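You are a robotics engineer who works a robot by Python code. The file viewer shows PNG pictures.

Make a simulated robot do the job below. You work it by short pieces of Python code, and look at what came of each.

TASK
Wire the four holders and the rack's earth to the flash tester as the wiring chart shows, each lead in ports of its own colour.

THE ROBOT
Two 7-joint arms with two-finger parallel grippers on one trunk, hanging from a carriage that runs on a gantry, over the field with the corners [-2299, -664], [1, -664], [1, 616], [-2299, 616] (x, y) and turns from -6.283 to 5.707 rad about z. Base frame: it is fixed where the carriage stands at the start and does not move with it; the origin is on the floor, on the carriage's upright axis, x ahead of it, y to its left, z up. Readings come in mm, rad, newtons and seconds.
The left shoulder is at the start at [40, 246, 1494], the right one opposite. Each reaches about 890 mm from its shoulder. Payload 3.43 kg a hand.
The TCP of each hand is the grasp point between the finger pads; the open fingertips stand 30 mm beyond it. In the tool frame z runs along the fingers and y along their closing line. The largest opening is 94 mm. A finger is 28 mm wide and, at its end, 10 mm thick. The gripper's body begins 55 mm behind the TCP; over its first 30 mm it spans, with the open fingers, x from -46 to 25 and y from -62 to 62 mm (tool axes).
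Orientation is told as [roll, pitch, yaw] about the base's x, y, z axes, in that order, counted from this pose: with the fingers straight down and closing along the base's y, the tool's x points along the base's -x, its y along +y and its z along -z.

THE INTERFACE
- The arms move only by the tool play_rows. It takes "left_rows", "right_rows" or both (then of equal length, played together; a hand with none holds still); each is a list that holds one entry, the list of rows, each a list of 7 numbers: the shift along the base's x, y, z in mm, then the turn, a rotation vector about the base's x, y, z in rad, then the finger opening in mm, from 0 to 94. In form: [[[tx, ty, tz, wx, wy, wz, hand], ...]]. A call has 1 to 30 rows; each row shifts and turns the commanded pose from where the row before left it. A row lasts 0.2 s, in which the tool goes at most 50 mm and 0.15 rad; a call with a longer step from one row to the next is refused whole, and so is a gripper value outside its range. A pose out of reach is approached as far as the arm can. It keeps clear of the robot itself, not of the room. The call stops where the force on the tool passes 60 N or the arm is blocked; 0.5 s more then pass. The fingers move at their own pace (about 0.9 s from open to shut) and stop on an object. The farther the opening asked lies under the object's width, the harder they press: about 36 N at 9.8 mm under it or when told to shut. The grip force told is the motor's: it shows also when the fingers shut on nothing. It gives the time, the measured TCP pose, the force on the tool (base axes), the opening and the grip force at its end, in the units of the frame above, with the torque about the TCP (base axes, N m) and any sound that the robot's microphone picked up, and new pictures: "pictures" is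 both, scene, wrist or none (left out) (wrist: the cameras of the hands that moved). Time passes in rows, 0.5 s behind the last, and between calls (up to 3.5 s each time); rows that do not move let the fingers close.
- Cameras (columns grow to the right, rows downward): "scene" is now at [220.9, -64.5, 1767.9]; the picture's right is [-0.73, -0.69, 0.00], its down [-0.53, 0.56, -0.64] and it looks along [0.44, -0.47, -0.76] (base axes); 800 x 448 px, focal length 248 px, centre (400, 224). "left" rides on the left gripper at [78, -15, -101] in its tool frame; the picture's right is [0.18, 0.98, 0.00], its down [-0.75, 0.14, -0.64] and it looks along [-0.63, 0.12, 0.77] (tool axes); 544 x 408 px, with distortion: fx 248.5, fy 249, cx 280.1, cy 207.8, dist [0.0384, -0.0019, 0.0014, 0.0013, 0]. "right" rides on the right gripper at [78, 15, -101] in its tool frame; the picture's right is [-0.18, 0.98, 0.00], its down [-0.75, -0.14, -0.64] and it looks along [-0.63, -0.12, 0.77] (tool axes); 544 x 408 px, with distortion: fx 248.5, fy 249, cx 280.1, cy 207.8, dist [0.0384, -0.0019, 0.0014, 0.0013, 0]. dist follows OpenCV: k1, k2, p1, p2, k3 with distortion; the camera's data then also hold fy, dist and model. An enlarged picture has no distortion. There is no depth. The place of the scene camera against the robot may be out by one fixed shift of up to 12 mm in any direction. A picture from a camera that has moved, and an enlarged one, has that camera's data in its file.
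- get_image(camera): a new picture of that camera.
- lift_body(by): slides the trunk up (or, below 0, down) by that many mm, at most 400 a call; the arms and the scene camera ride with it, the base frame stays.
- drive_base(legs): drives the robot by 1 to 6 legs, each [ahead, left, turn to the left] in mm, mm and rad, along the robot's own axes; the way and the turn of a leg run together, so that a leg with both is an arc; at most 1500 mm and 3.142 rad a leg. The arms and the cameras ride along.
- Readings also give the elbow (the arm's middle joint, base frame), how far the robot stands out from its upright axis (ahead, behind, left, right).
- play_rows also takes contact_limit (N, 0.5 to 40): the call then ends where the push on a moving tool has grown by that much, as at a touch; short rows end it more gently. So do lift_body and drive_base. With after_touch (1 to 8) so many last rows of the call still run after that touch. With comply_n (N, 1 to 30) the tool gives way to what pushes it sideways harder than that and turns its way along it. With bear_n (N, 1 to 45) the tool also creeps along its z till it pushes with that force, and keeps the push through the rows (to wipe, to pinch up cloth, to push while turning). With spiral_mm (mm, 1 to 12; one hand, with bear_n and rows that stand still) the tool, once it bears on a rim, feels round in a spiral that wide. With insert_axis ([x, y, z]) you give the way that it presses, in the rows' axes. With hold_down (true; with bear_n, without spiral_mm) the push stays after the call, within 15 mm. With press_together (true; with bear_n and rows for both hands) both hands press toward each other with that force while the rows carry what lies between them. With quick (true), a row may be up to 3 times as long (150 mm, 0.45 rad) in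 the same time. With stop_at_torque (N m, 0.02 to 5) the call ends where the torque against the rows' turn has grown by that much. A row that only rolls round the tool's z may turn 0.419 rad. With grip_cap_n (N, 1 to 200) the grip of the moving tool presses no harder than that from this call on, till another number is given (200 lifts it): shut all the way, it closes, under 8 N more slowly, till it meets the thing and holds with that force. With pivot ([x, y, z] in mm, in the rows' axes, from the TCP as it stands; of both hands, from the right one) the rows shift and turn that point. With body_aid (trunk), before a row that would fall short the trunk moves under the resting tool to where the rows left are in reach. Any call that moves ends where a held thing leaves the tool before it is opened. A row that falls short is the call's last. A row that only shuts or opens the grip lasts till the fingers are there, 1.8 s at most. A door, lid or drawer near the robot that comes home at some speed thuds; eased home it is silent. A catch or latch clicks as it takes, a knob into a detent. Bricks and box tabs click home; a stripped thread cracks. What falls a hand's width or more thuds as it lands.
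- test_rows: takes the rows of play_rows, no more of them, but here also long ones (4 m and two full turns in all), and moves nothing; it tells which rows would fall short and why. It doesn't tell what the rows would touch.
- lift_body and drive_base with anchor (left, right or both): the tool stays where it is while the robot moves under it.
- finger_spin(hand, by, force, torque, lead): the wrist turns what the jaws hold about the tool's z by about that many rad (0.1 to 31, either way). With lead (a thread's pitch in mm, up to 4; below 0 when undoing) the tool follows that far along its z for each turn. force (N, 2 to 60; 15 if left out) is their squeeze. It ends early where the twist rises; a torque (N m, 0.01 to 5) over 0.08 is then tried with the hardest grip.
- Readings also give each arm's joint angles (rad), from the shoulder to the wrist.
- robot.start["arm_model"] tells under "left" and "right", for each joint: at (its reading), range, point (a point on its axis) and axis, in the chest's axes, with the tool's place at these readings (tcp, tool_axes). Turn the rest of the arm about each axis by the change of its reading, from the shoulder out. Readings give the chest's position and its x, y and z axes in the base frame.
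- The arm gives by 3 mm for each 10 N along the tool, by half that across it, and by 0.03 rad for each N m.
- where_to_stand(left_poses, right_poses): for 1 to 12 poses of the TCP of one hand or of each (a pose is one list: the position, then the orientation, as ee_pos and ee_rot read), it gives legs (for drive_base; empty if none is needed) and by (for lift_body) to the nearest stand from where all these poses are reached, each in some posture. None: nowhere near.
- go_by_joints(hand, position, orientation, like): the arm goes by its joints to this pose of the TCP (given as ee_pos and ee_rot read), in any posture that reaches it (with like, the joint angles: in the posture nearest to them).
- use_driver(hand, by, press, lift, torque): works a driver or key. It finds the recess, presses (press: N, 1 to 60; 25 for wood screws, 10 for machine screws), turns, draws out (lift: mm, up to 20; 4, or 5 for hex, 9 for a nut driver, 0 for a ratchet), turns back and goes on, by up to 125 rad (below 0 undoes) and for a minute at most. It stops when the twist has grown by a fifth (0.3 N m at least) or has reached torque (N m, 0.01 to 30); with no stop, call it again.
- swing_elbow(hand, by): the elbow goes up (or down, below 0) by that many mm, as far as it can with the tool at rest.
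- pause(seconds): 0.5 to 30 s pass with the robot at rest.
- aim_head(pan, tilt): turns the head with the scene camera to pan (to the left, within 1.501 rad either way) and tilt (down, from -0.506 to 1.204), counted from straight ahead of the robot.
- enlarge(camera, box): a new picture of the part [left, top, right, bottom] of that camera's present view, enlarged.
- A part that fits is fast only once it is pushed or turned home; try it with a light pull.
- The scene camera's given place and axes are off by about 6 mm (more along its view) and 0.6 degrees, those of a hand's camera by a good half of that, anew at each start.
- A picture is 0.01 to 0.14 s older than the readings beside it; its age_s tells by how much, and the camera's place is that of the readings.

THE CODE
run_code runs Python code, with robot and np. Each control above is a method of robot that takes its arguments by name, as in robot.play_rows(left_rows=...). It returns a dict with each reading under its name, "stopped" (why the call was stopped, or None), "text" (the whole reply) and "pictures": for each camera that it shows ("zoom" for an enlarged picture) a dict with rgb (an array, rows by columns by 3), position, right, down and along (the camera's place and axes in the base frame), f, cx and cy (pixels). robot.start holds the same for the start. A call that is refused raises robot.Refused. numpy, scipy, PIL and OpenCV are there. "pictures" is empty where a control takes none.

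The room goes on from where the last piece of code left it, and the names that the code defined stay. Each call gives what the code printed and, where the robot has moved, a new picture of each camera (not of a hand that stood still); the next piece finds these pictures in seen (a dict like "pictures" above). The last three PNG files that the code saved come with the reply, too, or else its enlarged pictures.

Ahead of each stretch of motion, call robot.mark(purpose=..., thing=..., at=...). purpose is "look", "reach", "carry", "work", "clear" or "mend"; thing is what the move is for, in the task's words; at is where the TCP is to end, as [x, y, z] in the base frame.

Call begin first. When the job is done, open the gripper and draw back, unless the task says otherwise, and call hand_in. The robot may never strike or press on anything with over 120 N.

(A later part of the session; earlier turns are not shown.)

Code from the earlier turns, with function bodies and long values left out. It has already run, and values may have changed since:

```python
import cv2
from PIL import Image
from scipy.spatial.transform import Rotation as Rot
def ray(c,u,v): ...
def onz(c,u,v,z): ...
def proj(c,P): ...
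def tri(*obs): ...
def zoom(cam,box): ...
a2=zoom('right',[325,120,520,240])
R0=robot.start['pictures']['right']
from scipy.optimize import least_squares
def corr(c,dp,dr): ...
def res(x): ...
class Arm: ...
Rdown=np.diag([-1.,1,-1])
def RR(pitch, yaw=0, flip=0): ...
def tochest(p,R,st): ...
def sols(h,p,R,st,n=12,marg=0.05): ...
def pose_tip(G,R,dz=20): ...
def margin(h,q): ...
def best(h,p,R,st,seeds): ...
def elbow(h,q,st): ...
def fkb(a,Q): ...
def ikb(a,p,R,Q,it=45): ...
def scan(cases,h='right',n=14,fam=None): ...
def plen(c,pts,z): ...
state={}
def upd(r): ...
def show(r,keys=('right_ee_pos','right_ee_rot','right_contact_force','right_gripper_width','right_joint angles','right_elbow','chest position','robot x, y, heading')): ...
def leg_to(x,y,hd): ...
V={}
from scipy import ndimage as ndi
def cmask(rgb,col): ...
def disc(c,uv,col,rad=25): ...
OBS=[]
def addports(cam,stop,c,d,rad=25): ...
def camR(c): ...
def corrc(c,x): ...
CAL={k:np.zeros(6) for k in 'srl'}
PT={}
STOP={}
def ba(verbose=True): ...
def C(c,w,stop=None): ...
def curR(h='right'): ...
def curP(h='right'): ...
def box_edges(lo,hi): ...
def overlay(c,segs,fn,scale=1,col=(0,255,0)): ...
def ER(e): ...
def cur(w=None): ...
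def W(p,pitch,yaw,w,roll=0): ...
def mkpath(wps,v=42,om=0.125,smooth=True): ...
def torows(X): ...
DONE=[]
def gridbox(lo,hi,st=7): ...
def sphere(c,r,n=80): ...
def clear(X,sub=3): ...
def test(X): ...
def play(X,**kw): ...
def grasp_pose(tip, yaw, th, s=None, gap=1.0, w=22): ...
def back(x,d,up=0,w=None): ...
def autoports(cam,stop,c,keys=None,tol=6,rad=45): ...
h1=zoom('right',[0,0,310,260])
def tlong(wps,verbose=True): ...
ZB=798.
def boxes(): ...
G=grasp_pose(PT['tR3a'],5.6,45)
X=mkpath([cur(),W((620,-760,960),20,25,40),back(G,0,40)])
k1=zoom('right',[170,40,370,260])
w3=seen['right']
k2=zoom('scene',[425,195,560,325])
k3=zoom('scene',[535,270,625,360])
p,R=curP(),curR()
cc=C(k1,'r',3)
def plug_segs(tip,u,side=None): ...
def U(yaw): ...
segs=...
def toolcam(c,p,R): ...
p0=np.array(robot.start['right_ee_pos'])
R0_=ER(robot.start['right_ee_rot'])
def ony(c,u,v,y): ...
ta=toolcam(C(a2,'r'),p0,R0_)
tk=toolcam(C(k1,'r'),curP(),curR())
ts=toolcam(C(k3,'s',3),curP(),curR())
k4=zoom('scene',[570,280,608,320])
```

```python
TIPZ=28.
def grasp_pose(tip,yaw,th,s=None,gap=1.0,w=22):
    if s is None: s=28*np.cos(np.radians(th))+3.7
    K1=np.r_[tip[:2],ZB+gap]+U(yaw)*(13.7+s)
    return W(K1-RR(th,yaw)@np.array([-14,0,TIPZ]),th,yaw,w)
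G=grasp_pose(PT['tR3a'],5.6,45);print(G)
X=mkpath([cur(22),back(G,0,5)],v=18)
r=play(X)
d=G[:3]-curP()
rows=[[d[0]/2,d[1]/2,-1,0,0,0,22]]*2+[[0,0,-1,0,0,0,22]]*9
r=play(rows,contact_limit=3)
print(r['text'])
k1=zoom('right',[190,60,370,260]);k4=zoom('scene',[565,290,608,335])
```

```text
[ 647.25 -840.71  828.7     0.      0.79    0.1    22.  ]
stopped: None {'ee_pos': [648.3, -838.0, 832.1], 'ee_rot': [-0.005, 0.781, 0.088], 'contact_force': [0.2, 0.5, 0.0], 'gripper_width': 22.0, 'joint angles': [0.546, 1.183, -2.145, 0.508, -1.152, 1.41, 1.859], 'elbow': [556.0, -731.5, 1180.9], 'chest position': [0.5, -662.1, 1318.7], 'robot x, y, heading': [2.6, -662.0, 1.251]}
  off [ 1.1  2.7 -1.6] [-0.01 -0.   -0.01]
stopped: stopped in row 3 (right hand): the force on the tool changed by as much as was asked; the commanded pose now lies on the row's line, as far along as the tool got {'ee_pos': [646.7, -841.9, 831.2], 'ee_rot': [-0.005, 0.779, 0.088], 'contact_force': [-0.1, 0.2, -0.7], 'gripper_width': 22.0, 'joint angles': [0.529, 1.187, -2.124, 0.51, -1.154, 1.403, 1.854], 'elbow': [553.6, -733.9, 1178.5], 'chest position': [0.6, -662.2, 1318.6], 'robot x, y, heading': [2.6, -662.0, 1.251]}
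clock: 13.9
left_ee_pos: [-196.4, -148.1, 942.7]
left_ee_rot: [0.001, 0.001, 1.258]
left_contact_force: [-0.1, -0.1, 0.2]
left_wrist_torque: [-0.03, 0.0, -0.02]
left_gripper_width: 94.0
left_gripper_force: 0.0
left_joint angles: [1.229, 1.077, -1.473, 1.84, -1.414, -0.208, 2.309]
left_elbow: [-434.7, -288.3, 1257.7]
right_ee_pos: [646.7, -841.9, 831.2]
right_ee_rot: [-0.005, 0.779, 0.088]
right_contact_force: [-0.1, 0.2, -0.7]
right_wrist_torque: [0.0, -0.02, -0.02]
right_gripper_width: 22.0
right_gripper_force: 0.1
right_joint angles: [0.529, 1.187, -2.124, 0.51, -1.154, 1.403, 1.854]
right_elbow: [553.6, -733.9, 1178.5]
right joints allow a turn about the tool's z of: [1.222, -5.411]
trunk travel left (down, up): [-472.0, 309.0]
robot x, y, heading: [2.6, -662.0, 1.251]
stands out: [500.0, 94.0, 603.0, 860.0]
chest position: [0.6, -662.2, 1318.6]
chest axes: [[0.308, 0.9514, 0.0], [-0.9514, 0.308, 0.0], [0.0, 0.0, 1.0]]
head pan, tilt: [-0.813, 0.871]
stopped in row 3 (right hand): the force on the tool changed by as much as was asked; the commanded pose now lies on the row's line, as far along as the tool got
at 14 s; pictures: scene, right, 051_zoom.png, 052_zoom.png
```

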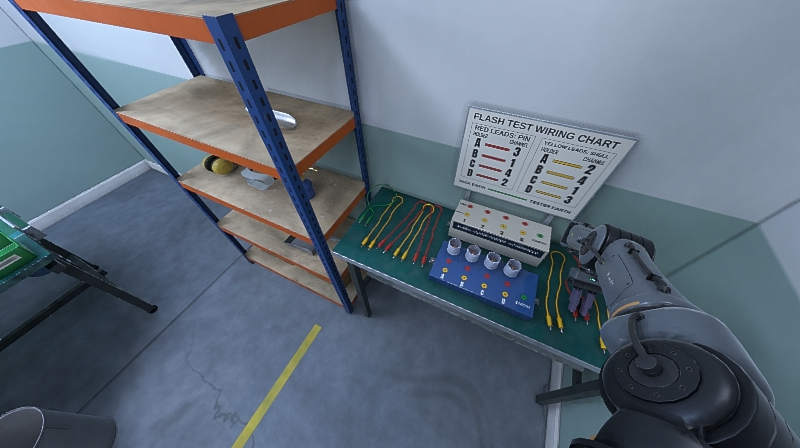

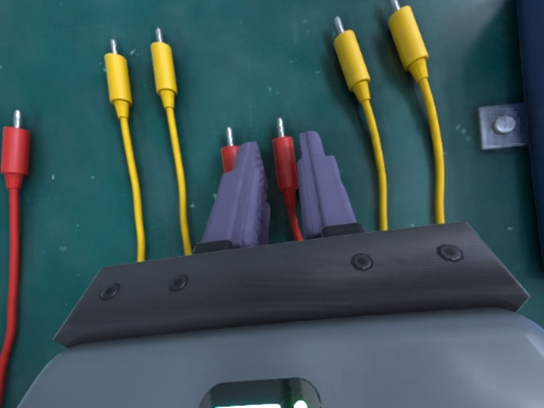

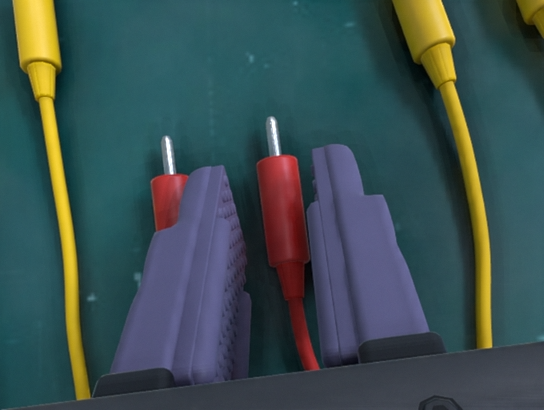

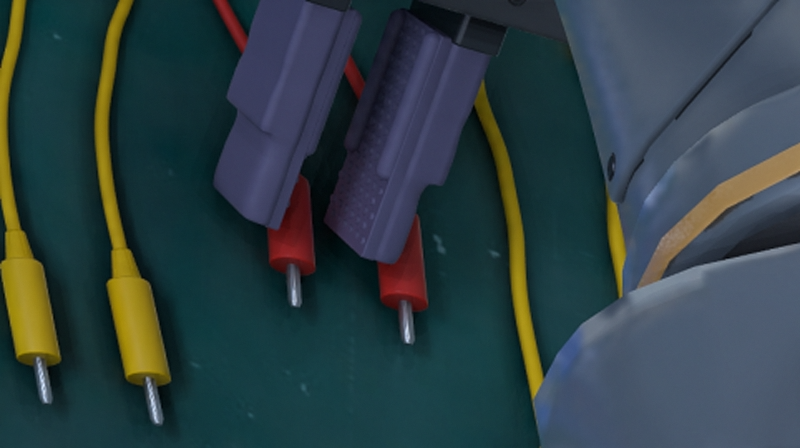

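```python
FIX=[(toolcam(a2,p0,R0_),(123,35),(13.7,46.9,29.7),2.0),(toolcam(a2,p0,R0_),(118,168),(-13.7,46.9,29.7),2.0),(toolcam(R0,p0,R0_),(194.3,152.9),(13.7,-46.9,29.7),0.8),(toolcam(R0,p0,R0_),(210.9,189.3),(-13.7,-46.9,29.7),0.8)]
ZT=[807.,0.8];TOUCH=[]
def ba(verbose=True):
    names=sorted({o[0] for o in OBS});stops=sorted({(o[1],o[2]) for o in OBS},key=str)
    for n in names:
        if n not in PT:
            oo=[(c,*uv) for k,_,_,c,uv,_ in OBS if k==n]
            PT[n]=tri(*oo)[0] if len(oo)>1 else onz(*oo[0],807)
    ni=np.array([names.index(o[0]) for o in OBS]);ci=np.array(['srl'.index(o[1]) for o in OBS]);si=np.array([stops.index((o[1],o[2])) for o in OBS])
    Rc=np.array([camR(o[3]) for o in OBS]);pc=np.array([o[3]['position'] for o in OBS]);f=np.array([o[3]['f']/o[5] for o in OBS])
    dd=np.array([camR(o[3]).T@ray(o[3],*o[4])[1] for o in OBS]);dd=dd[:,:2]/dd[:,2:]
    it=[i for i,n in enumerate(names) if n[0]=='t'];ic=names.index('corner')
    pl=[[i for i,n in enumerate(names) if n[0] in 'ryg' and n[1] in tag] for tag in('ABCDR','1234T')]
    ns=len(stops)
    def res(x):
        cal=x[:18].reshape(3,6);sp=x[18:18+6*ns].reshape(-1,6);P=x[18+6*ns:].reshape(-1,3);e=cal[ci]+sp[si]
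        q=np.einsum('nji,nj->ni',Rc,P[ni]-pc)-e[:,:3];q=Rot.from_rotvec(-e[:,3:]/1000).apply(q)
        r=[((q[:,:2]/q[:,2:]-dd)*f[:,None]).ravel(),(cal/np.array([[9]*3+[8]*3,[3]*3+[5]*3,[3]*3+[5]*3])).ravel(),(sp/np.array([.7]*3+[1.2]*3)).ravel()]
        zt=P[it,2];r+=[(zt-zt.mean())/0.5,[(P[ic,2]+7-zt.mean())/4,(zt.mean()-ZT[0])/ZT[1]]]
        for g in pl: r.append((P[g,2]-P[g,2].mean())/0.1)
        for c,uv,Pt,sg in FIX: r.append((proj(corrc(c,cal[1]),Pt)-uv)/sg)
        return np.concatenate(r)
    x0=np.r_[np.concatenate([CAL[k] for k in 'srl']),np.concatenate([STOP.get(s_,np.zeros(6)) for s_ in stops]),np.concatenate([PT[n] for n in names])]
    s=least_squares(res,x0,method='lm');x=s.x
    CAL.update(zip('srl',x[:18].reshape(3,6)));STOP.update(zip(stops,x[18:18+6*ns].reshape(-1,6)));PT.update(zip(names,x[18+6*ns:].reshape(-1,3)))
    sd=np.sqrt(np.diag(np.linalg.pinv(s.jac.T@s.jac)))
    if verbose:
        print('cost',round(s.cost,1),len(s.fun),len(x),CAL['s'],CAL['r'],'sd',sd[6:12],'fix',s.fun[-2*len(FIX):]);print({k:v for k,v in list(STOP.items())[-2:]})
        rr=np.linalg.norm(s.fun[:2*len(OBS)].reshape(-1,2),axis=1);print('worst',[(OBS[i][:3],round(float(rr[i]),1)) for i in np.argsort(-rr)[:4]])
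        for i,n in enumerate(names): print(n,PT[n].round(1),sd[18+6*ns+3*i:][:3].round(1) if n in('r4','rC','tR3a') else '',end='; ')
        print()
w4=seen['right']
for k,uv in dict(tR3a=(271,117),tR3b=(166,136)).items(): OBS.append((k,'r',4,k1,np.array(uv,float),1.0))
for k,uv in dict(tY3b=(337,17),tY4a=(158,28),tY4b=(113,39.5),t7=(17,110)).items(): OBS.append((k,'r',4,w4,np.array(uv,float),0.7))
ba()
tk=toolcam(C(k1,'r'),curP(),curR())
tip=onz(C(k1,'r'),271,117,807);fr=onz(C(k1,'r'),277,156,807+7);tl=onz(C(k1,'r'),296,299,807)
K1=curP()+curR()@[-14,0,30];K2=curP()+curR()@[14,0,30]
print(tip,fr,tl,'K1',K1,'K2',K2,'s',(K1-tip)@U(5.6)-13.7,'lat',(K1-tip)@U(95.6))
```

```text
cost 37.4 399 174 [ -0.07  -2.4   -5.29  -9.68 -11.61  -0.32] [-0.72  2.15  8.08 -9.07  0.73  0.01] sd [0.34 0.37 0.53 1.89 1.7  1.54] fix [-0.83 -0.17 -0.84 -0.67  0.23 -1.31  1.68  1.97]
{('s', 3): array([-0.08, -0.07, -0.11,  0.07, -0.17, -0.24]), ('r', 4): array([-0.3 , -0.16,  0.2 ,  0.08, -0.05,  0.11])}
worst [(('corner', 'l', 0), 2.6), (('corner', 's', 0), 2.3), (('t1', 's', 1), 1.5), (('t1', 'r', 1), 1.2)]
corner [488.    8.7 792.3] ; gR [ 590.4 -678.7  834.4] ; gT [ 809.3 -678.3  898.7] ; r1 [ 842.9 -419.2  898.7] ; r2 [ 843.  -486.9  898.7] ; r3 [ 843.  -554.6  898.7] ; r4 [ 843.  -622.3  898.7] [1.  0.8 0.9]; rA [ 615.1 -419.5  834.4] ; rB [ 615.1 -487.4  834.4] ; rC [ 615.2 -555.2  834.4] [0.6 0.5 0.9]; rD [ 615.3 -623.   834.4] ; t1 [ 569.9 -336.7  805.8] ; t2 [ 568.3 -304.6  805.8] ; t3 [ 548.3 -124.6  805.8] ; t4 [547.9 -92.8 805.8] ; t5 [647.7 -52.5 805.7] ; t6 [646.1 -20.4 805.8] ; t7 [  578.7 -1020.8   805.9] ; tR3a [ 599.6 -844.3  805.8] [0.6 0.6 0.7]; tR3b [ 602.3 -875.9  805.7] ; tY3a [ 535.3 -777.3  805.7] ; tY3b [ 543.2 -808.2  805.7] ; tY4a [ 533.9 -920.6  805.7] ; tY4b [ 537.3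 -952.2  805.5] ; y1 [ 796.8 -418.9  898.7] ; y2 [ 797.  -487.   898.7] ; y3 [ 797.1 -554.7  898.7] ; y4 [ 797.2 -622.4  898.7] ; yA [ 575.2 -419.5  834.4] ; yB [ 575.3 -487.4  834.4] ; yC [ 575.4 -555.2  834.4] ; yD [ 575.4 -623.   834.4] ; 
[ 600.25 -843.85  807.  ] [ 614.39 -841.82  814.  ] [ 652.99 -838.91  807.  ] K1 [ 635.64 -843.03  800.02] K2 [ 615.79 -844.78  819.69] s 21.60318833306412 lat -2.634173608871706
at 14 s; pictures: none, as the robot has not moved
```

```python
ZB=799.5;TIPZ=30.
r=play([[2,2,0.4,0,0,0,22],[0,0,0,0,0,0,0]])
print(r['right_gripper_force'])
GR=cur()
k1=zoom('right',[220,80,340,230]);k4=zoom('scene',[565,290,608,335])
```

```text
stopped: None {'ee_pos': [648.5, -839.8, 830.8], 'ee_rot': [-0.003, 0.779, 0.088], 'contact_force': [-0.6, -0.3, 0.0], 'gripper_width': 10.3, 'joint angles': [0.538, 1.182, -2.145, 0.503, -1.141, 1.417, 1.866], 'elbow': [554.9, -729.3, 1179.0], 'chest position': [0.6, -662.2, 1318.7], 'robot x, y, heading': [2.6, -662.0, 1.251]}
36.3
at 15 s; pictures: scene, right, 055_zoom.png, 056_zoom.png
```

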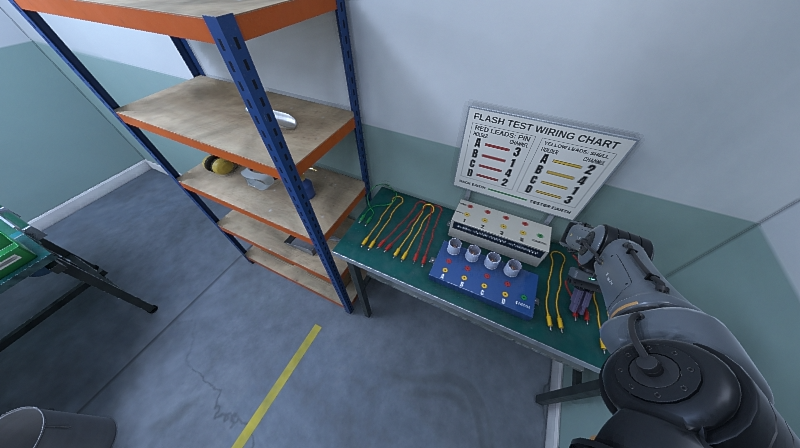

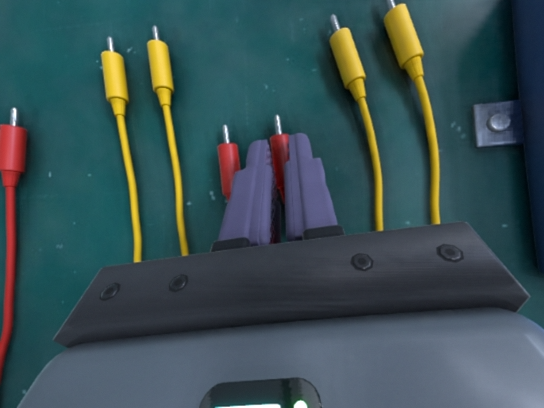

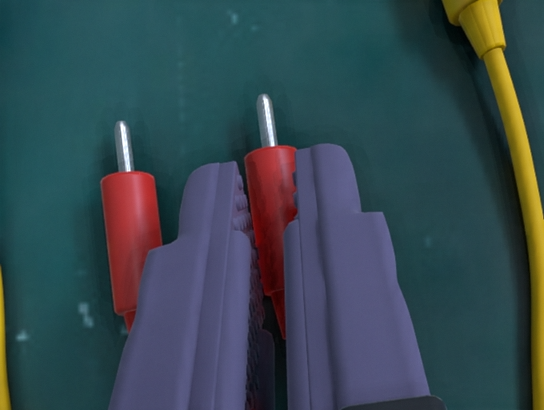

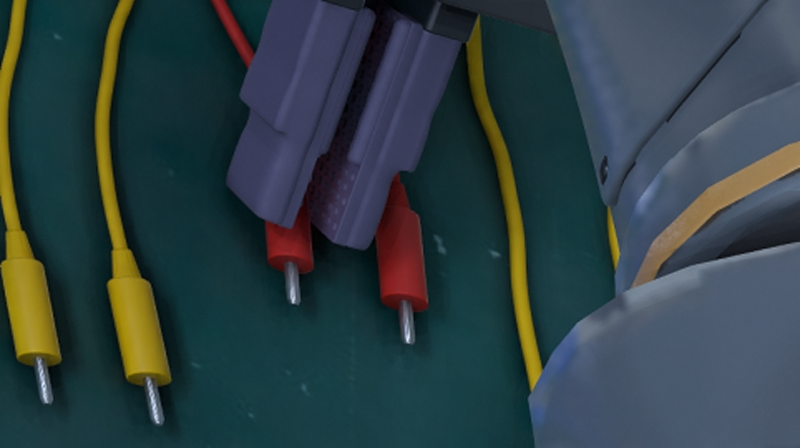

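```python
ZAX=806.3
def inhand(c,uv):
    p,R=curP(),curR();tip=onz(C(c,'r'),*uv,ZAX);t=R.T@(tip-p)
    th=np.degrees(state['right_ee_rot'][1]);print('tip in tool',t,'th',th)
    t[1]=0;return dict(t=t,th=th)
H=inhand(k1,(263.5,94.5))
def ins_pose(port,H,h,yaw=0,w=0):
    # h: height of the pin tip over the port's face
    R=RR(H['th']-90,yaw);return W(PT[port]+[0,0,h]-R@H['t'],H['th']-90,yaw,w)
I=ins_pose('r4',H,12,5);print(I, clear([ins_pose('r4',H,-13.7,5)]))
g=cur(0)
wps=[g,back(g,0,50),W((670,-760,985),10,5,0),W((770,-650,1000),-35,5,0),back(I,0,25),I]
X=mkpath(wps,v=[25,42,42,35,15]);test(X)
```

```text
tip in tool [17.51  0.03 51.71] th 44.63341224069113
[ 818.64 -624.47  959.48    0.     -0.79    0.09    0.  ] {('fing', 'tester'): 4.0}
test: every row is in reach
rows 19 clear {('fing', 'bench'): 0.1}
at 15 s; pictures: scene
```

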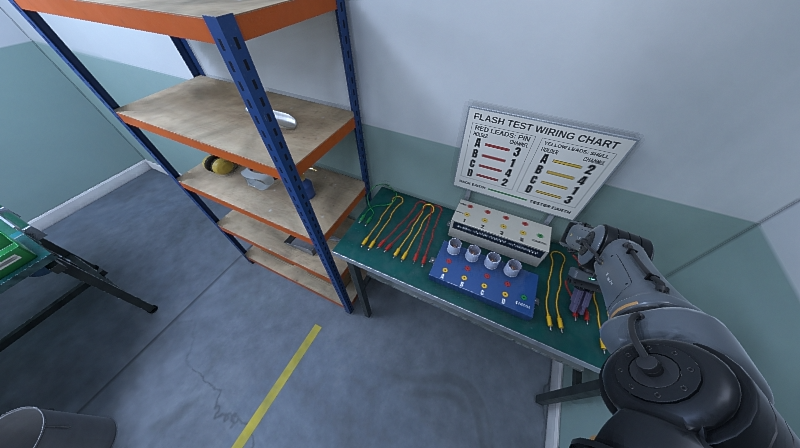

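```python
robot.mark(purpose='carry',thing='red lead, plug for tester channel 4',at=[float(v) for v in ins_pose('r4',H,-13.7,5)[:3]])
r=play(X)
k1=zoom('right',[200,40,360,200])
def szoom(P,half=22):
    c=seen['scene'] if False else robot.get_image(camera='scene')['pictures']['scene'];u,v=proj(C(c,'s'),P)
    u=np.clip(u,half*1.6,800-half*1.6);v=np.clip(v,half,448-half)
    return zoom('scene',[u-half*1.6,v-half,u+half*1.6,v+half])
k4=szoom(PT['r4']+[0,0,20],30)
```

```text
stopped: None {'ee_pos': [819.8, -626.3, 960.6], 'ee_rot': [-0.008, -0.789, 0.092], 'contact_force': [0.6, 0.9, 0.4], 'gripper_width': 10.2, 'joint angles': [1.059, 1.833, -1.752, 1.735, -0.442, -0.651, 2.491], 'elbow': [550.0, -851.9, 1346.2], 'chest position': [0.3, -659.5, 1318.9], 'robot x, y, heading': [2.6, -662.0, 1.251]}
  off [ 1.2 -1.8  1.1] [-0.01  0.    0.01]
at 21 s; pictures: scene, right, 061_zoom.png, 063_zoom.png
```

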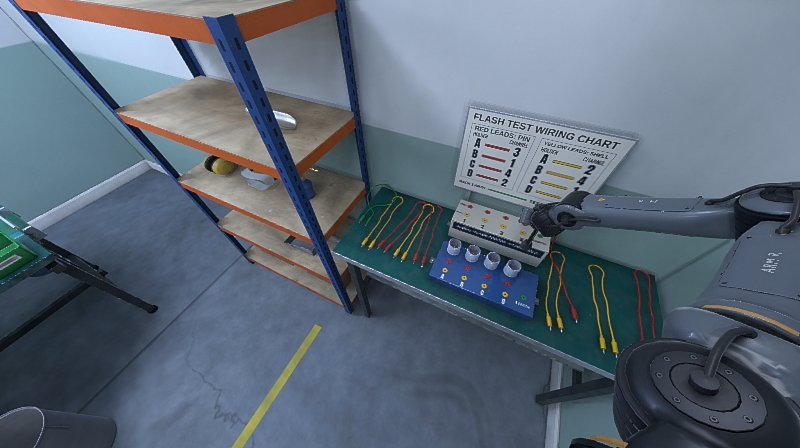

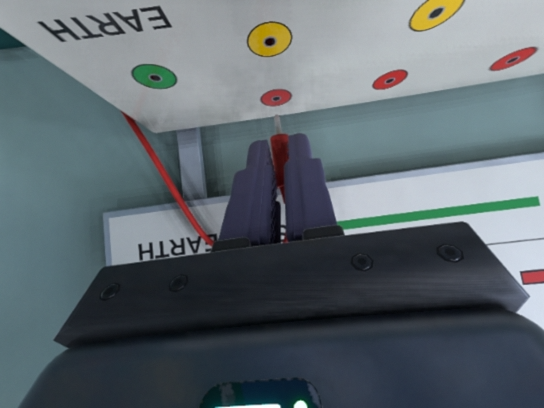

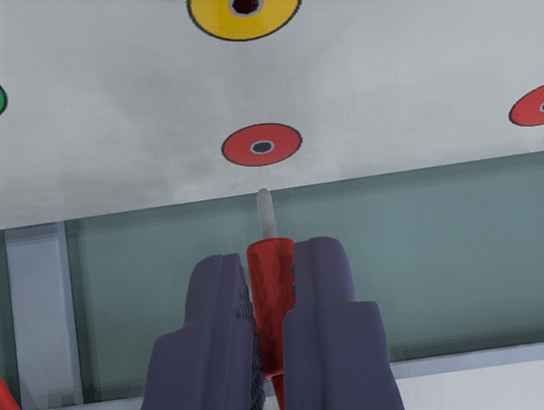

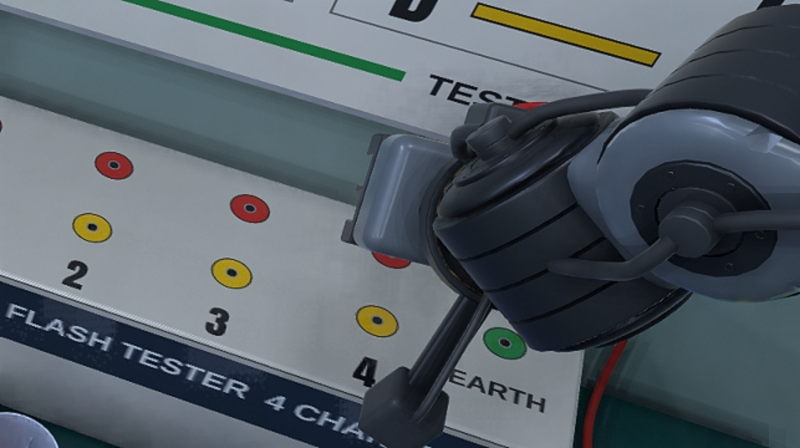

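```python
def portpix(c,cc,k):
    # centre of a port's disc in the picture, from the outline of its colour
    q=(PT[k]-cc['position'])@cc['along']
    if q<40: return None
    ring=np.array([proj(cc,PT[k]+9.0*np.array([np.cos(a),np.sin(a),0])) for a in np.linspace(0,2*np.pi,36,endpoint=False)]);uv=proj(cc,PT[k]);Hh,Wd=c['rgb'].shape[:2]
    if ring.min()<4 or ring[:,0].max()>Wd-4 or ring[:,1].max()>Hh-4: return None
    m=ndi.binary_fill_holes(ndi.binary_closing(cmask(c['rgb'],k[0]),iterations=1));lab,n=ndi.label(m)
    mk=np.zeros(m.shape,np.uint8);cv2.fillPoly(mk,[ring.round().astype(np.int32)],1);ls=lab[(mk>0)&m]
    if len(ls)==0: return None
    ys,xs=np.nonzero(lab==np.bincount(ls).argmax());M=cv2.moments(ring.astype(np.float32));ratio=len(xs)/abs(M['m00'])
    hull=cv2.contourArea(cv2.convexHull(np.c_[xs,ys].astype(np.int32)))
    if not 0.75<ratio<1.25 or len(xs)<0.97*hull: return None
    return np.array([xs.mean(),ys.mean()])-(np.array([M['m10'],M['m01']])/M['m00']-uv),ratio
NS=[4]
def lookports(doba=True):
    NS[0]+=1;k_=NS[0];pics=[zoom('right',b) for b in([0,0,272,204],[140,0,412,204],[272,0,544,204])];got={}
    for c in (pics[1],pics[0],pics[2]):
        cc=C(c,'r')
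        for k in [n for n in PT if n[0] in 'ryg' and n not in DONE and n not in got]:
            o=portpix(c,cc,k)
            if o is not None: got[k]=((o[0]-proj(cc,PT[k])).round(1).tolist(),round(o[1],2));OBS.append((k,'r',k_,c,o[0],0.7))
    print('ports seen',got)
    if got and doba: ba(False)
    return k_,pics[1]
def apparent(c,k_,P):
    a=C(c,'r');b=C(c,'r',k_);return a['position']+camR(a)@camR(b).T@(P-b['position'])
k_,pc=lookports();print(STOP[('r',k_)],CAL['r'],PT['r4'],PT['y4'],PT['rC'])
Pa=apparent(pc,k_,PT['r4']);tipw=curP()+curR()@H['t'];print('port',Pa,'tip',tipw,'diff',Pa-tipw)
print('tip pixel expected',proj(C(k1,'r'),tipw),'port pixel',proj(C(k1,'r'),Pa))
Image.fromarray(k1['rgb'][100:300,170:370]).resize((800,800),Image.BICUBIC).save('v0.png')
```

```text
ports seen {'r3': ([-8.4, 3.1], 0.99), 'r4': ([-3.7, 3.0], 0.98), 'y4': ([-4.2, 7.7], 0.94), 'gT': ([2.7, 5.7], 0.96), 'r2': ([-13.3, 2.9], 0.97)}
[ 0.24  0.05 -1.1   0.01 -0.06  0.87] [-0.84  2.25  7.46 -9.34  0.52  1.21] [ 844.64 -623.22  898.04] [ 798.67 -623.2   898.05] [ 615.99 -555.54  833.84]
port [ 845.71 -623.53  897.85] tip [ 844.1  -624.47  911.74] diff [  1.62   0.94 -13.89]
tip pixel expected [263.89 199.59] port pixel [260.82 145.37]
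at 26 s; pictures: v0.png
```

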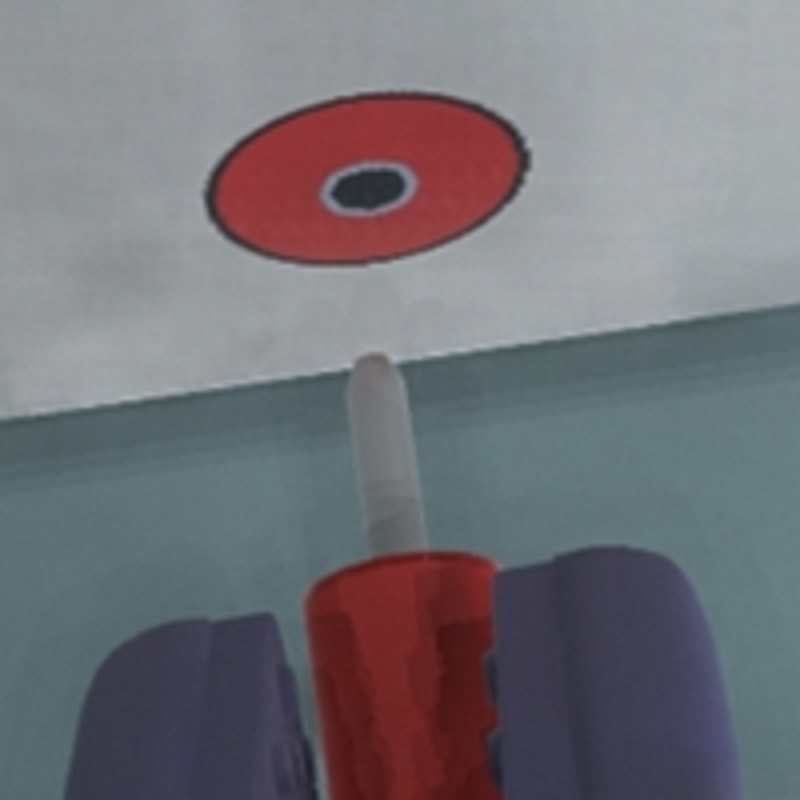

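```python
print(toolcam(k1,curP(),curR())['position'],k1['f'],k1['cx'],k1['cy'],k1['rgb'].shape)
rr_=robot.get_image(camera='right');print({k:v for k,v in rr_.items() if k!='pictures'});c=rr_['pictures']['right'];print(toolcam(c,curP(),curR())['position'])
print(proj(C(c,'r'),tipw),H)
Image.fromarray(c['rgb'][80:180,230:330]).resize((800,800),Image.BICUBIC).save('v0.png')
Image.fromarray(r['pictures']['right']['rgb'][80:180,230:330]).resize((800,800),Image.BICUBIC).save('v1.png') if r['pictures'] else None
print(toolcam(seen['right'],curP(),curR())['position'])
```

```text
[  78.89   14.02 -100.72] 646.6 272.4 429.7 (410, 544, 3)
{'stopped': None, 'text': 'taken', 'taken': ''}
[  78.89   14.01 -100.58]
[276.87 119.04] {'t': array([17.51,  0.  , 51.71]), 'th': np.float64(44.63341224069113)}
[  78.96   14.02 -100.51]
at 27 s; pictures: v0.png
```

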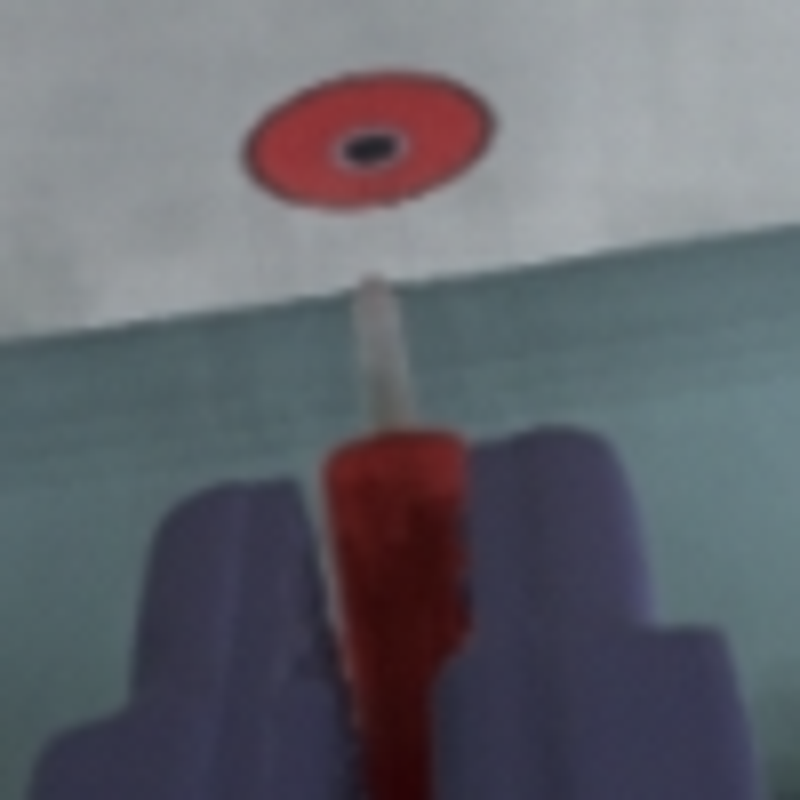

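```python
prs=[(p0,robot.start['right_ee_rot'],R0),([511.7,-488.7,1171.8],[0,0,1.255],V['r1']),([510.0,-487.3,997.2],[0,0,1.257],h1),([647.6,-844.9,870.9],[0.004,0.788,0.103],w3),([646.7,-841.9,831.2],[-0.005,0.779,0.088],w4),(curP(),state['right_ee_rot'],c)]
Ts=[toolcam(cm,np.array(p_),ER(e_)) for p_,e_,cm in prs]
TP=np.mean([t['position'] for t in Ts],0);TRr=Rot.from_matrix([camR(t) for t in Ts]).mean();TR=TRr.as_matrix()
for t in Ts: print(t['position'],(Rot.from_matrix(camR(t))*TRr.inv()).as_rotvec()*1000)
print(TP,TR.T.round(4))
```

```text
[  76.8    14.3  -101.26] [1.12 0.41 1.88]
[  77.74   14.47 -100.  ] [-1.35 -1.3  -2.39]
[  77.65   13.8  -101.8 ] [ 1.16 -0.48  0.95]
[  75.58   13.86 -101.49] [ 0.06  0.1  -0.28]
[  76.78   14.65 -102.04] [-0.25  1.24 -0.51]
[  78.89   14.01 -100.58] [-0.73  0.04  0.35]
[  77.24   14.18 -101.19] [[-0.18  0.98 -0.  ]
 [-0.75 -0.14 -0.64]
 [-0.63 -0.12  0.77]]
at 27 s; pictures: none, as the robot has not moved
```

```python
TP=np.array([77.6,14.6,-101.1])
def toolpose(c):
    R=camR(c)@TR.T;return np.array(c['position'])-R@TP,R
def tcam(c): return toolcam(c,*toolpose(c))
FIX=[(tcam(c_),uv,Pt,sg) for c_,(_,uv,Pt,sg) in zip((a2,a2,R0,R0),FIX)]
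ba()
def tip_tool(c,uv,th,dperp):
    o,d=ray(C(tcam(c),'r'),*uv);n=RR(th).T@[0,0,-1.];return o+d*(dperp-o@n)/(d@n)
def offs(c,k_,port,t):
    p,R=toolpose(c);return apparent(c,k_,PT[port])-(p+R@t)
t=tip_tool(k1,(263,188),44.6,24.6);print('t',t,'offset',offs(pc,k_,'r4',t),toolpose(pc)[0],Rot.from_matrix(toolpose(pc)[1]@Rdown.T).as_euler('xyz'))
```

```text
cost 42.3 415 180 [  0.05  -3.08  -6.98  -9.06 -11.47   0.43] [-1.21  3.09  7.72 -8.48  0.05  1.31] sd [0.3  0.35 0.45 1.75 1.43 1.23] fix [-1.32  0.16 -1.3  -0.75  1.03 -1.2   2.26  1.85]
{('r', 4): array([-0.49, -0.12,  0.28,  0.04, -0.08,  0.04]), ('r', 5): array([ 0.47, -0.19, -0.95,  0.08,  0.03,  0.83])}
worst [(('corner', 'l', 0), 2.6), (('corner', 's', 0), 2.2), (('t1', 's', 1), 1.5), (('y1', 's', 2), 1.2)]
corner [489.2   9.5 792.5] ; gR [ 591.5 -679.5  834.1] ; gT [ 811.3 -679.5  898.4] ; r1 [ 845.  -419.7  898.4] ; r2 [ 845.1 -487.6  898.4] ; r3 [ 845.  -555.6  898.4] ; r4 [ 845.1 -623.5  898.4] [0.7 0.6 0.6]; rA [ 616.5 -419.7  834.1] ; rB [ 616.4 -487.8  834.1] ; rC [ 616.5 -555.8  834.1] [0.5 0.4 0.8]; rD [ 616.5 -623.8  834.1] ; t1 [ 571.  -336.8  805.8] ; t2 [ 569.6 -304.6  805.8] ; t3 [ 549.5 -124.1  805.8] ; t4 [549.2 -92.2 805.9] ; t5 [649.2 -51.9 805.7] ; t6 [647.6 -19.8 805.9] ; t7 [  579.2 -1022.    806. ] ; tR3a [ 600.4 -845.1  805.9] [0.6 0.5 0.7]; tR3b [ 603.  -876.8  805.8] ; tY3a [ 536.  -777.9  805.8] ; tY3b [ 543.9 -808.9  805.8] ; tY4a [ 534.4 -921.5  805.7] ; tY4b [ 537.7 -953.2  805.6] ; y1 [ 798.8 -419.3  898.4] ; y2 [ 799.  -487.7  898.4] ; y3 [ 799.  -555.6  898.4] ; y4 [ 799.1 -623.4  898.4] ; yA [ 576.5 -419.7  834.1] ; yB [ 576.5 -487.7  834.1] ; yC [ 576.5 -555.7  834.1] ; yD [ 576.5 -623.7  834.1] ; 
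t [17.9   0.17 52.2 ] offset [  2.38   0.9  -11.38] [ 819.31 -626.99  959.31] [-0.01 -0.79  0.09]
at 27 s; pictures: none, as the robot has not moved
```

```python
H=dict(t=t,th=44.6)
o=offs(pc,k_,'r4',t)
robot.mark(purpose='work',thing='red lead, plug into tester channel 4',at=[821.7,-626.0,934.0])
r=play([[o[0]*.6,o[1]*.6,-5,0.003,0,0,0],[o[0]*.4,o[1]*.4,o[2]+5+1.0,0.003,0,0,0]],pivot=[float(v) for v in curR()@t])
k1=zoom('right',[240,80,320,160]);z0=toolpose(k1)[0]
r=play([[0,0,0,0,0,0,0]]*3,bear_n=20,spiral_mm=4,insert_axis=[0,0,-1]);print(r['text'])
k2=zoom('right',[240,80,320,160]);print(toolpose(k2)[0]-z0)
```

```text
stopped: None {'ee_pos': [821.5, -625.2, 949.7], 'ee_rot': [-0.008, -0.789, 0.092], 'contact_force': [-0.8, -0.6, -0.5], 'gripper_width': 10.2, 'joint angles': [1.045, 1.808, -1.775, 1.709, -0.407, -0.648, 2.492], 'elbow': [556.2, -844.6, 1340.6], 'chest position': [0.2, -659.4, 1318.9], 'robot x, y, heading': [2.6, -662.0, 1.251]}
stopped: stopped in row 3 (right hand): it sank and bears again, or is held from two sides; the commanded pose is now the measured one {'ee_pos': [818.4, -625.8, 933.6], 'ee_rot': [0.012, -0.848, 0.082], 'contact_force': [2.7, 0.7, 0.5], 'gripper_width': 10.3, 'joint angles': [1.0, 1.778, -1.824, 1.71, -0.264, -0.71, 2.477], 'elbow': [555.7, -838.5, 1336.3], 'chest position': [0.8, -660.5, 1320.5], 'robot x, y, heading': [2.7, -662.0, 1.251]}
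clock: 31.9
left_ee_pos: [-195.6, -147.0, 943.1]
left_ee_rot: [0.001, 0.001, 1.258]
left_contact_force: [-0.4, -0.6, -0.1]
left_mean force: [0.09, 0.06, -0.19]
left_wrist_torque: [0.0, -0.02, 0.01]
left_gripper_width: 94.0
left_gripper_force: 0.0
left_joint angles: [1.227, 1.077, -1.473, 1.84, -1.412, -0.209, 2.309]
left_elbow: [-437.1, -291.0, 1260.1]
right_ee_pos: [818.4, -625.8, 933.6]
right_ee_rot: [0.012, -0.848, 0.082]
right_contact_force: [2.7, 0.7, 0.5]
right_mean force: [-2.21, 0.55, 7.26]
right_wrist_torque: [0.0, -0.16, 0.01]
right_gripper_width: 10.3
right_gripper_force: 35.7
right_joint angles: [1.0, 1.778, -1.824, 1.71, -0.264, -0.71, 2.477]
right_elbow: [555.7, -838.5, 1336.3]
right joints allow a turn about the tool's z of: [0.524, -5.585]
the right tool went since the first touch: [-2.1, -0.6, -10.6]
trunk travel left (down, up): [-473.0, 308.0]
robot x, y, heading: [2.7, -662.0, 1.251]
stands out: [500.0, 94.0, 602.0, 802.0]
chest position: [0.8, -660.5, 1320.5]
chest axes: [[0.3078, 0.9514, 0.0002], [-0.9514, 0.3078, -0.0005], [-0.0005, -0.0001, 1.0]]
head pan, tilt: [-0.813, 0.871]
heard: snap
stopped in row 3 (right hand): it sank and bears again, or is held from two sides; the commanded pose is now the measured one
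[ -1.66   0.78 -14.56]
at 32 s; pictures: scene, right, 070_zoom.png, 072_zoom.png
```

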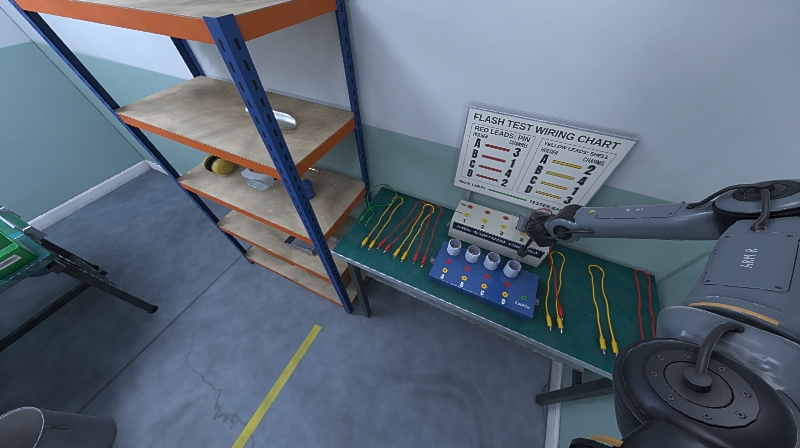

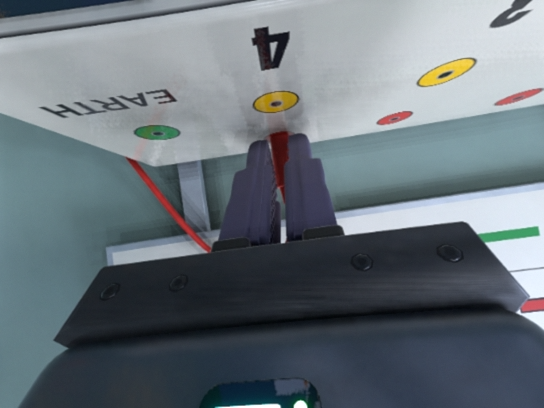

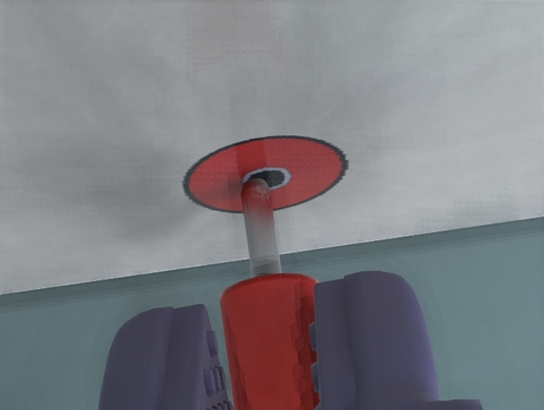

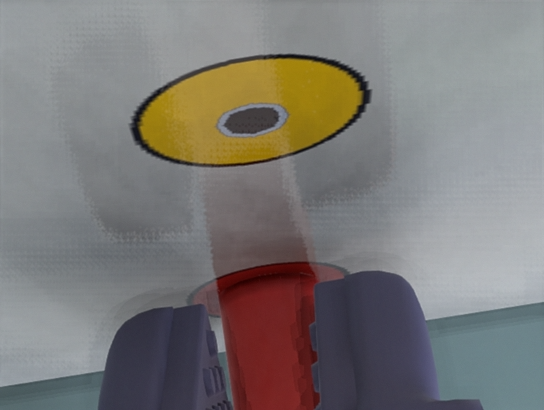

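```python
p,R=toolpose(k2);print('tip - port',p+R@t-PT['r4'])
p,R=toolpose(k1);print('before',p+R@t-PT['r4'],Rot.from_matrix(R@Rdown.T).as_euler('xyz')*1000)
k3=zoom('right',[255,115,305,150])
def ring(P,r): 
    pts=[P+r*np.array([np.cos(a),np.sin(a),0]) for a in np.linspace(0,2*np.pi,41)];return list(zip(pts[:-1],pts[1:]))
cc=C(k2,'r');duv=disc(k2,(200,130),'y',200);print(duv,proj(cc,PT['y4']))
overlay(cc,ring(PT['r4'],9.5)+ring(PT['y4'],9.5)+ring(PT['r4'],7),'v0.png',2)
Image.fromarray(k3['rgb']).save('v1.png')
```

```text
tip - port [  0.89   0.94 -12.26]
before [-0.26 -0.8   0.76] [  -3.88 -788.66   89.64]
[249.89 110.71] [239.02  93.  ]
at 32 s; pictures: v0.png, v1.png
```

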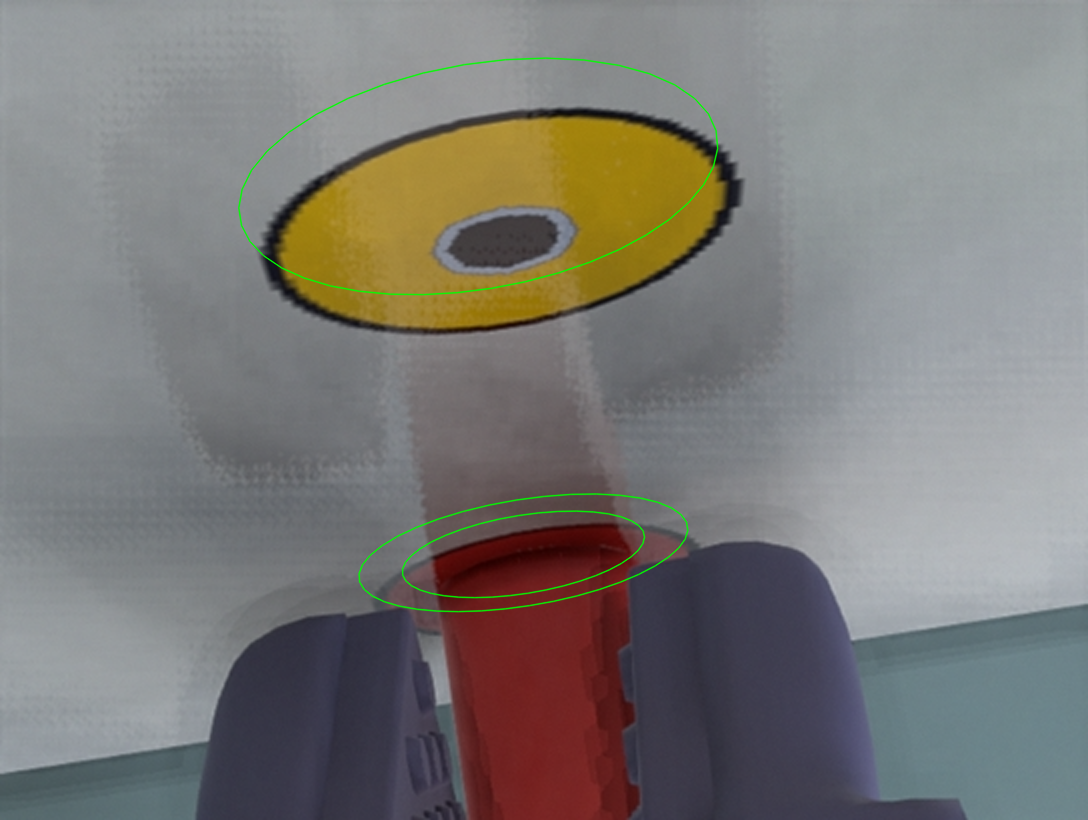

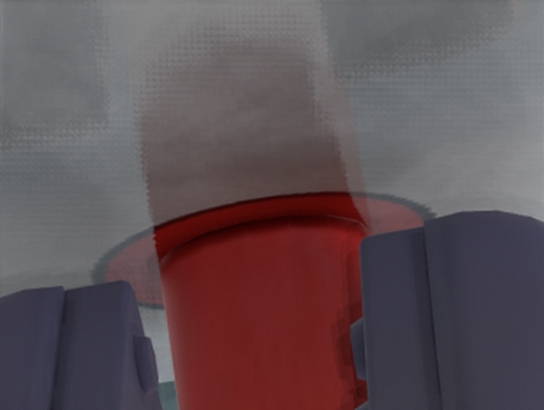

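```python
DONE.append('r4')
k4=zoom('scene',[525,235,625,350]);k5=zoom('scene',[535,295,585,340])
```

```text
at 32 s; pictures: 075_zoom.png, 076_zoom.png
```

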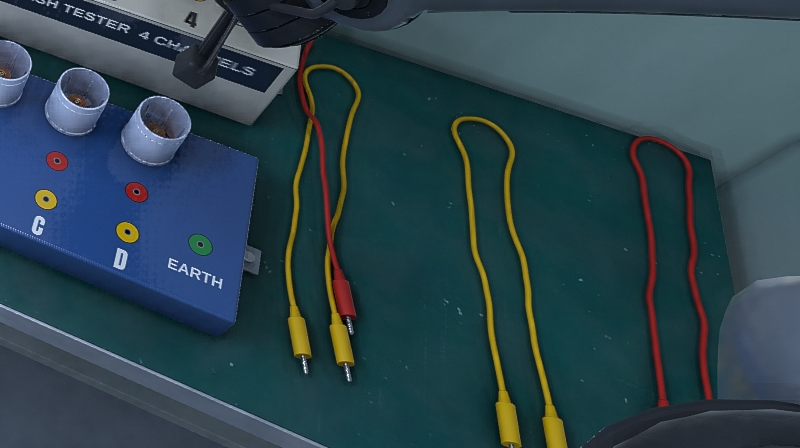

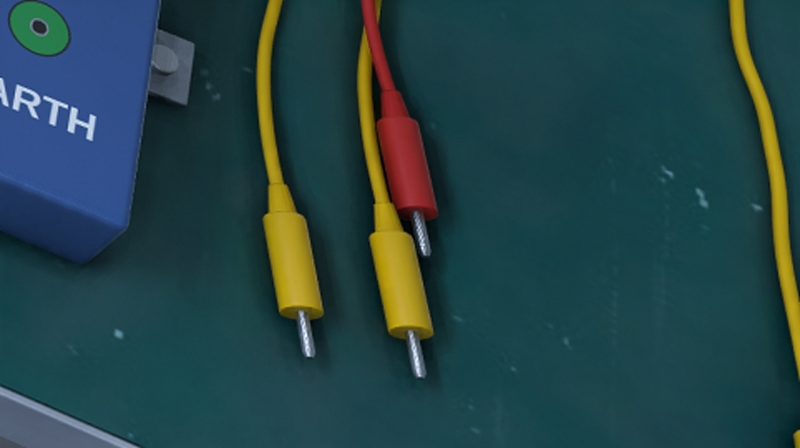

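```python
def plug_from(c,w,tip,tail,z=None):
    cc=C(c,w);a=onz(cc,*tip,z or ZAX);b=onz(cc,*tail,z or ZAX);d=b-a
    print('tip',a.round(1),'len',np.linalg.norm(d).round(1),'yaw',np.degrees(np.arctan2(d[1],d[0])).round(1));return a,float(np.degrees(np.arctan2(d[1],d[0])))
tip,yw=plug_from(k5,'s',(426,255),(391,90))
print([onz(C(k5,'s'),*uv,802).round(1) for uv in [(381,203),(368,140),(366,70),(370,20)]])
G=grasp_pose(tip,yw,45,gap=0.7);print(G)
c0=cur(26)
robot.mark(purpose='clear',thing='red lead, plug in tester channel 4',at=[float(v) for v in back(c0,45,10)[:3]])
X=mkpath([c0,back(c0,45,10),W((690,-720,1000),-10,5,26),W((625,-800,930),35,yw,24),back(G,0,35,24)],v=[25,42,42,30])
test(X)
```

```text
tip [ 583.3 -807.7  806.3] len 54.1 yaw 14.5
[array([ 597.2, -795.7,  802. ]), array([ 617.3, -790.4,  802. ]), array([ 642.2, -788.1,  802. ]), array([ 661.3, -787.9,  802. ])]
[ 630.31 -795.59  831.31    0.      0.79    0.25   22.  ]
test: every row is in reach
rows 19 clear {('fing', 'tester'): 4.7, ('fing', 'plug_r4'): 4.8}
at 32 s; pictures: scene
```

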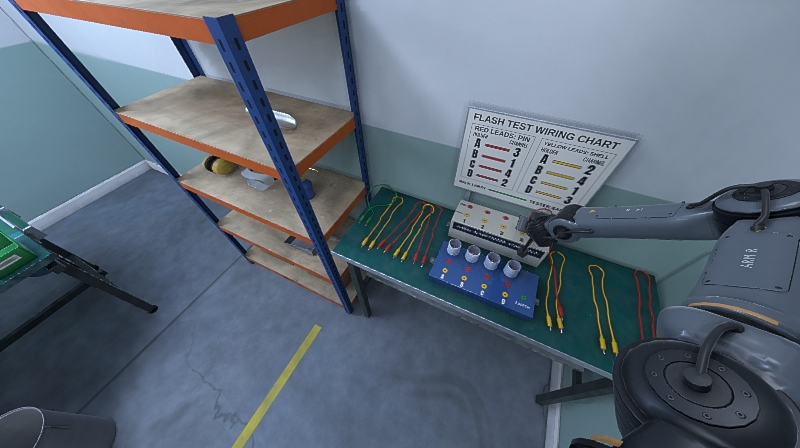

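```python
def L3(x): return [round(float(v),1) for v in x[:3]]
def release(thing,d=45,up=10,w=26):
    c0=cur(w);e=back(c0,d,up);robot.mark(purpose='clear',thing=thing,at=L3(e))
    r=play([[0,0,0,0,0,0,w]]+torows(mkpath([c0,e],v=25)));return e
e=release('red lead, plug in tester channel 4')
m1=robot.get_image(camera='right')['pictures']['right']
robot.mark(purpose='reach',thing='red lead, second plug',at=L3(G))
X=mkpath([e,W((690,-720,1000),-10,5,26),W((625,-800,930),35,yw,24),back(G,0,35,24)],v=[42,42,30])
r=play(X)
k1=zoom('right',[200,70,370,240]);k5=zoom('scene',[535,295,585,340])
Image.fromarray(m1['rgb']).save('v0.png');Image.fromarray(k1['rgb']).save('v1.png');Image.fromarray(k5['rgb']).save('v2.png')
```

```text
stopped: None {'ee_pos': [783.8, -628.3, 972.9], 'ee_rot': [0.009, -0.838, 0.087], 'contact_force': [0.6, -0.3, -0.1], 'gripper_width': 26.1, 'joint angles': [1.025, 1.897, -1.752, 1.894, -0.384, -0.773, 2.498], 'elbow': [539.9, -871.4, 1355.5], 'chest position': [-0.6, -660.9, 1319.9], 'robot x, y, heading': [2.6, -662.0, 1.251]}
stopped: None {'ee_pos': [630.0, -795.5, 866.9], 'ee_rot': [0.002, 0.8, 0.25], 'contact_force': [0.4, 0.1, -0.1], 'gripper_width': 23.9, 'joint angles': [0.737, 1.344, -1.897, 0.801, -1.456, 0.941, 1.705], 'elbow': [573.1, -737.0, 1235.3], 'chest position': [1.1, -660.6, 1322.0], 'robot x, y, heading': [2.6, -662.0, 1.251]}
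  off [-0.3  0.1  0.6] [ 0.    0.01 -0.  ]
at 38 s; pictures: scene, right, v0.png, v1.png, v2.png
```

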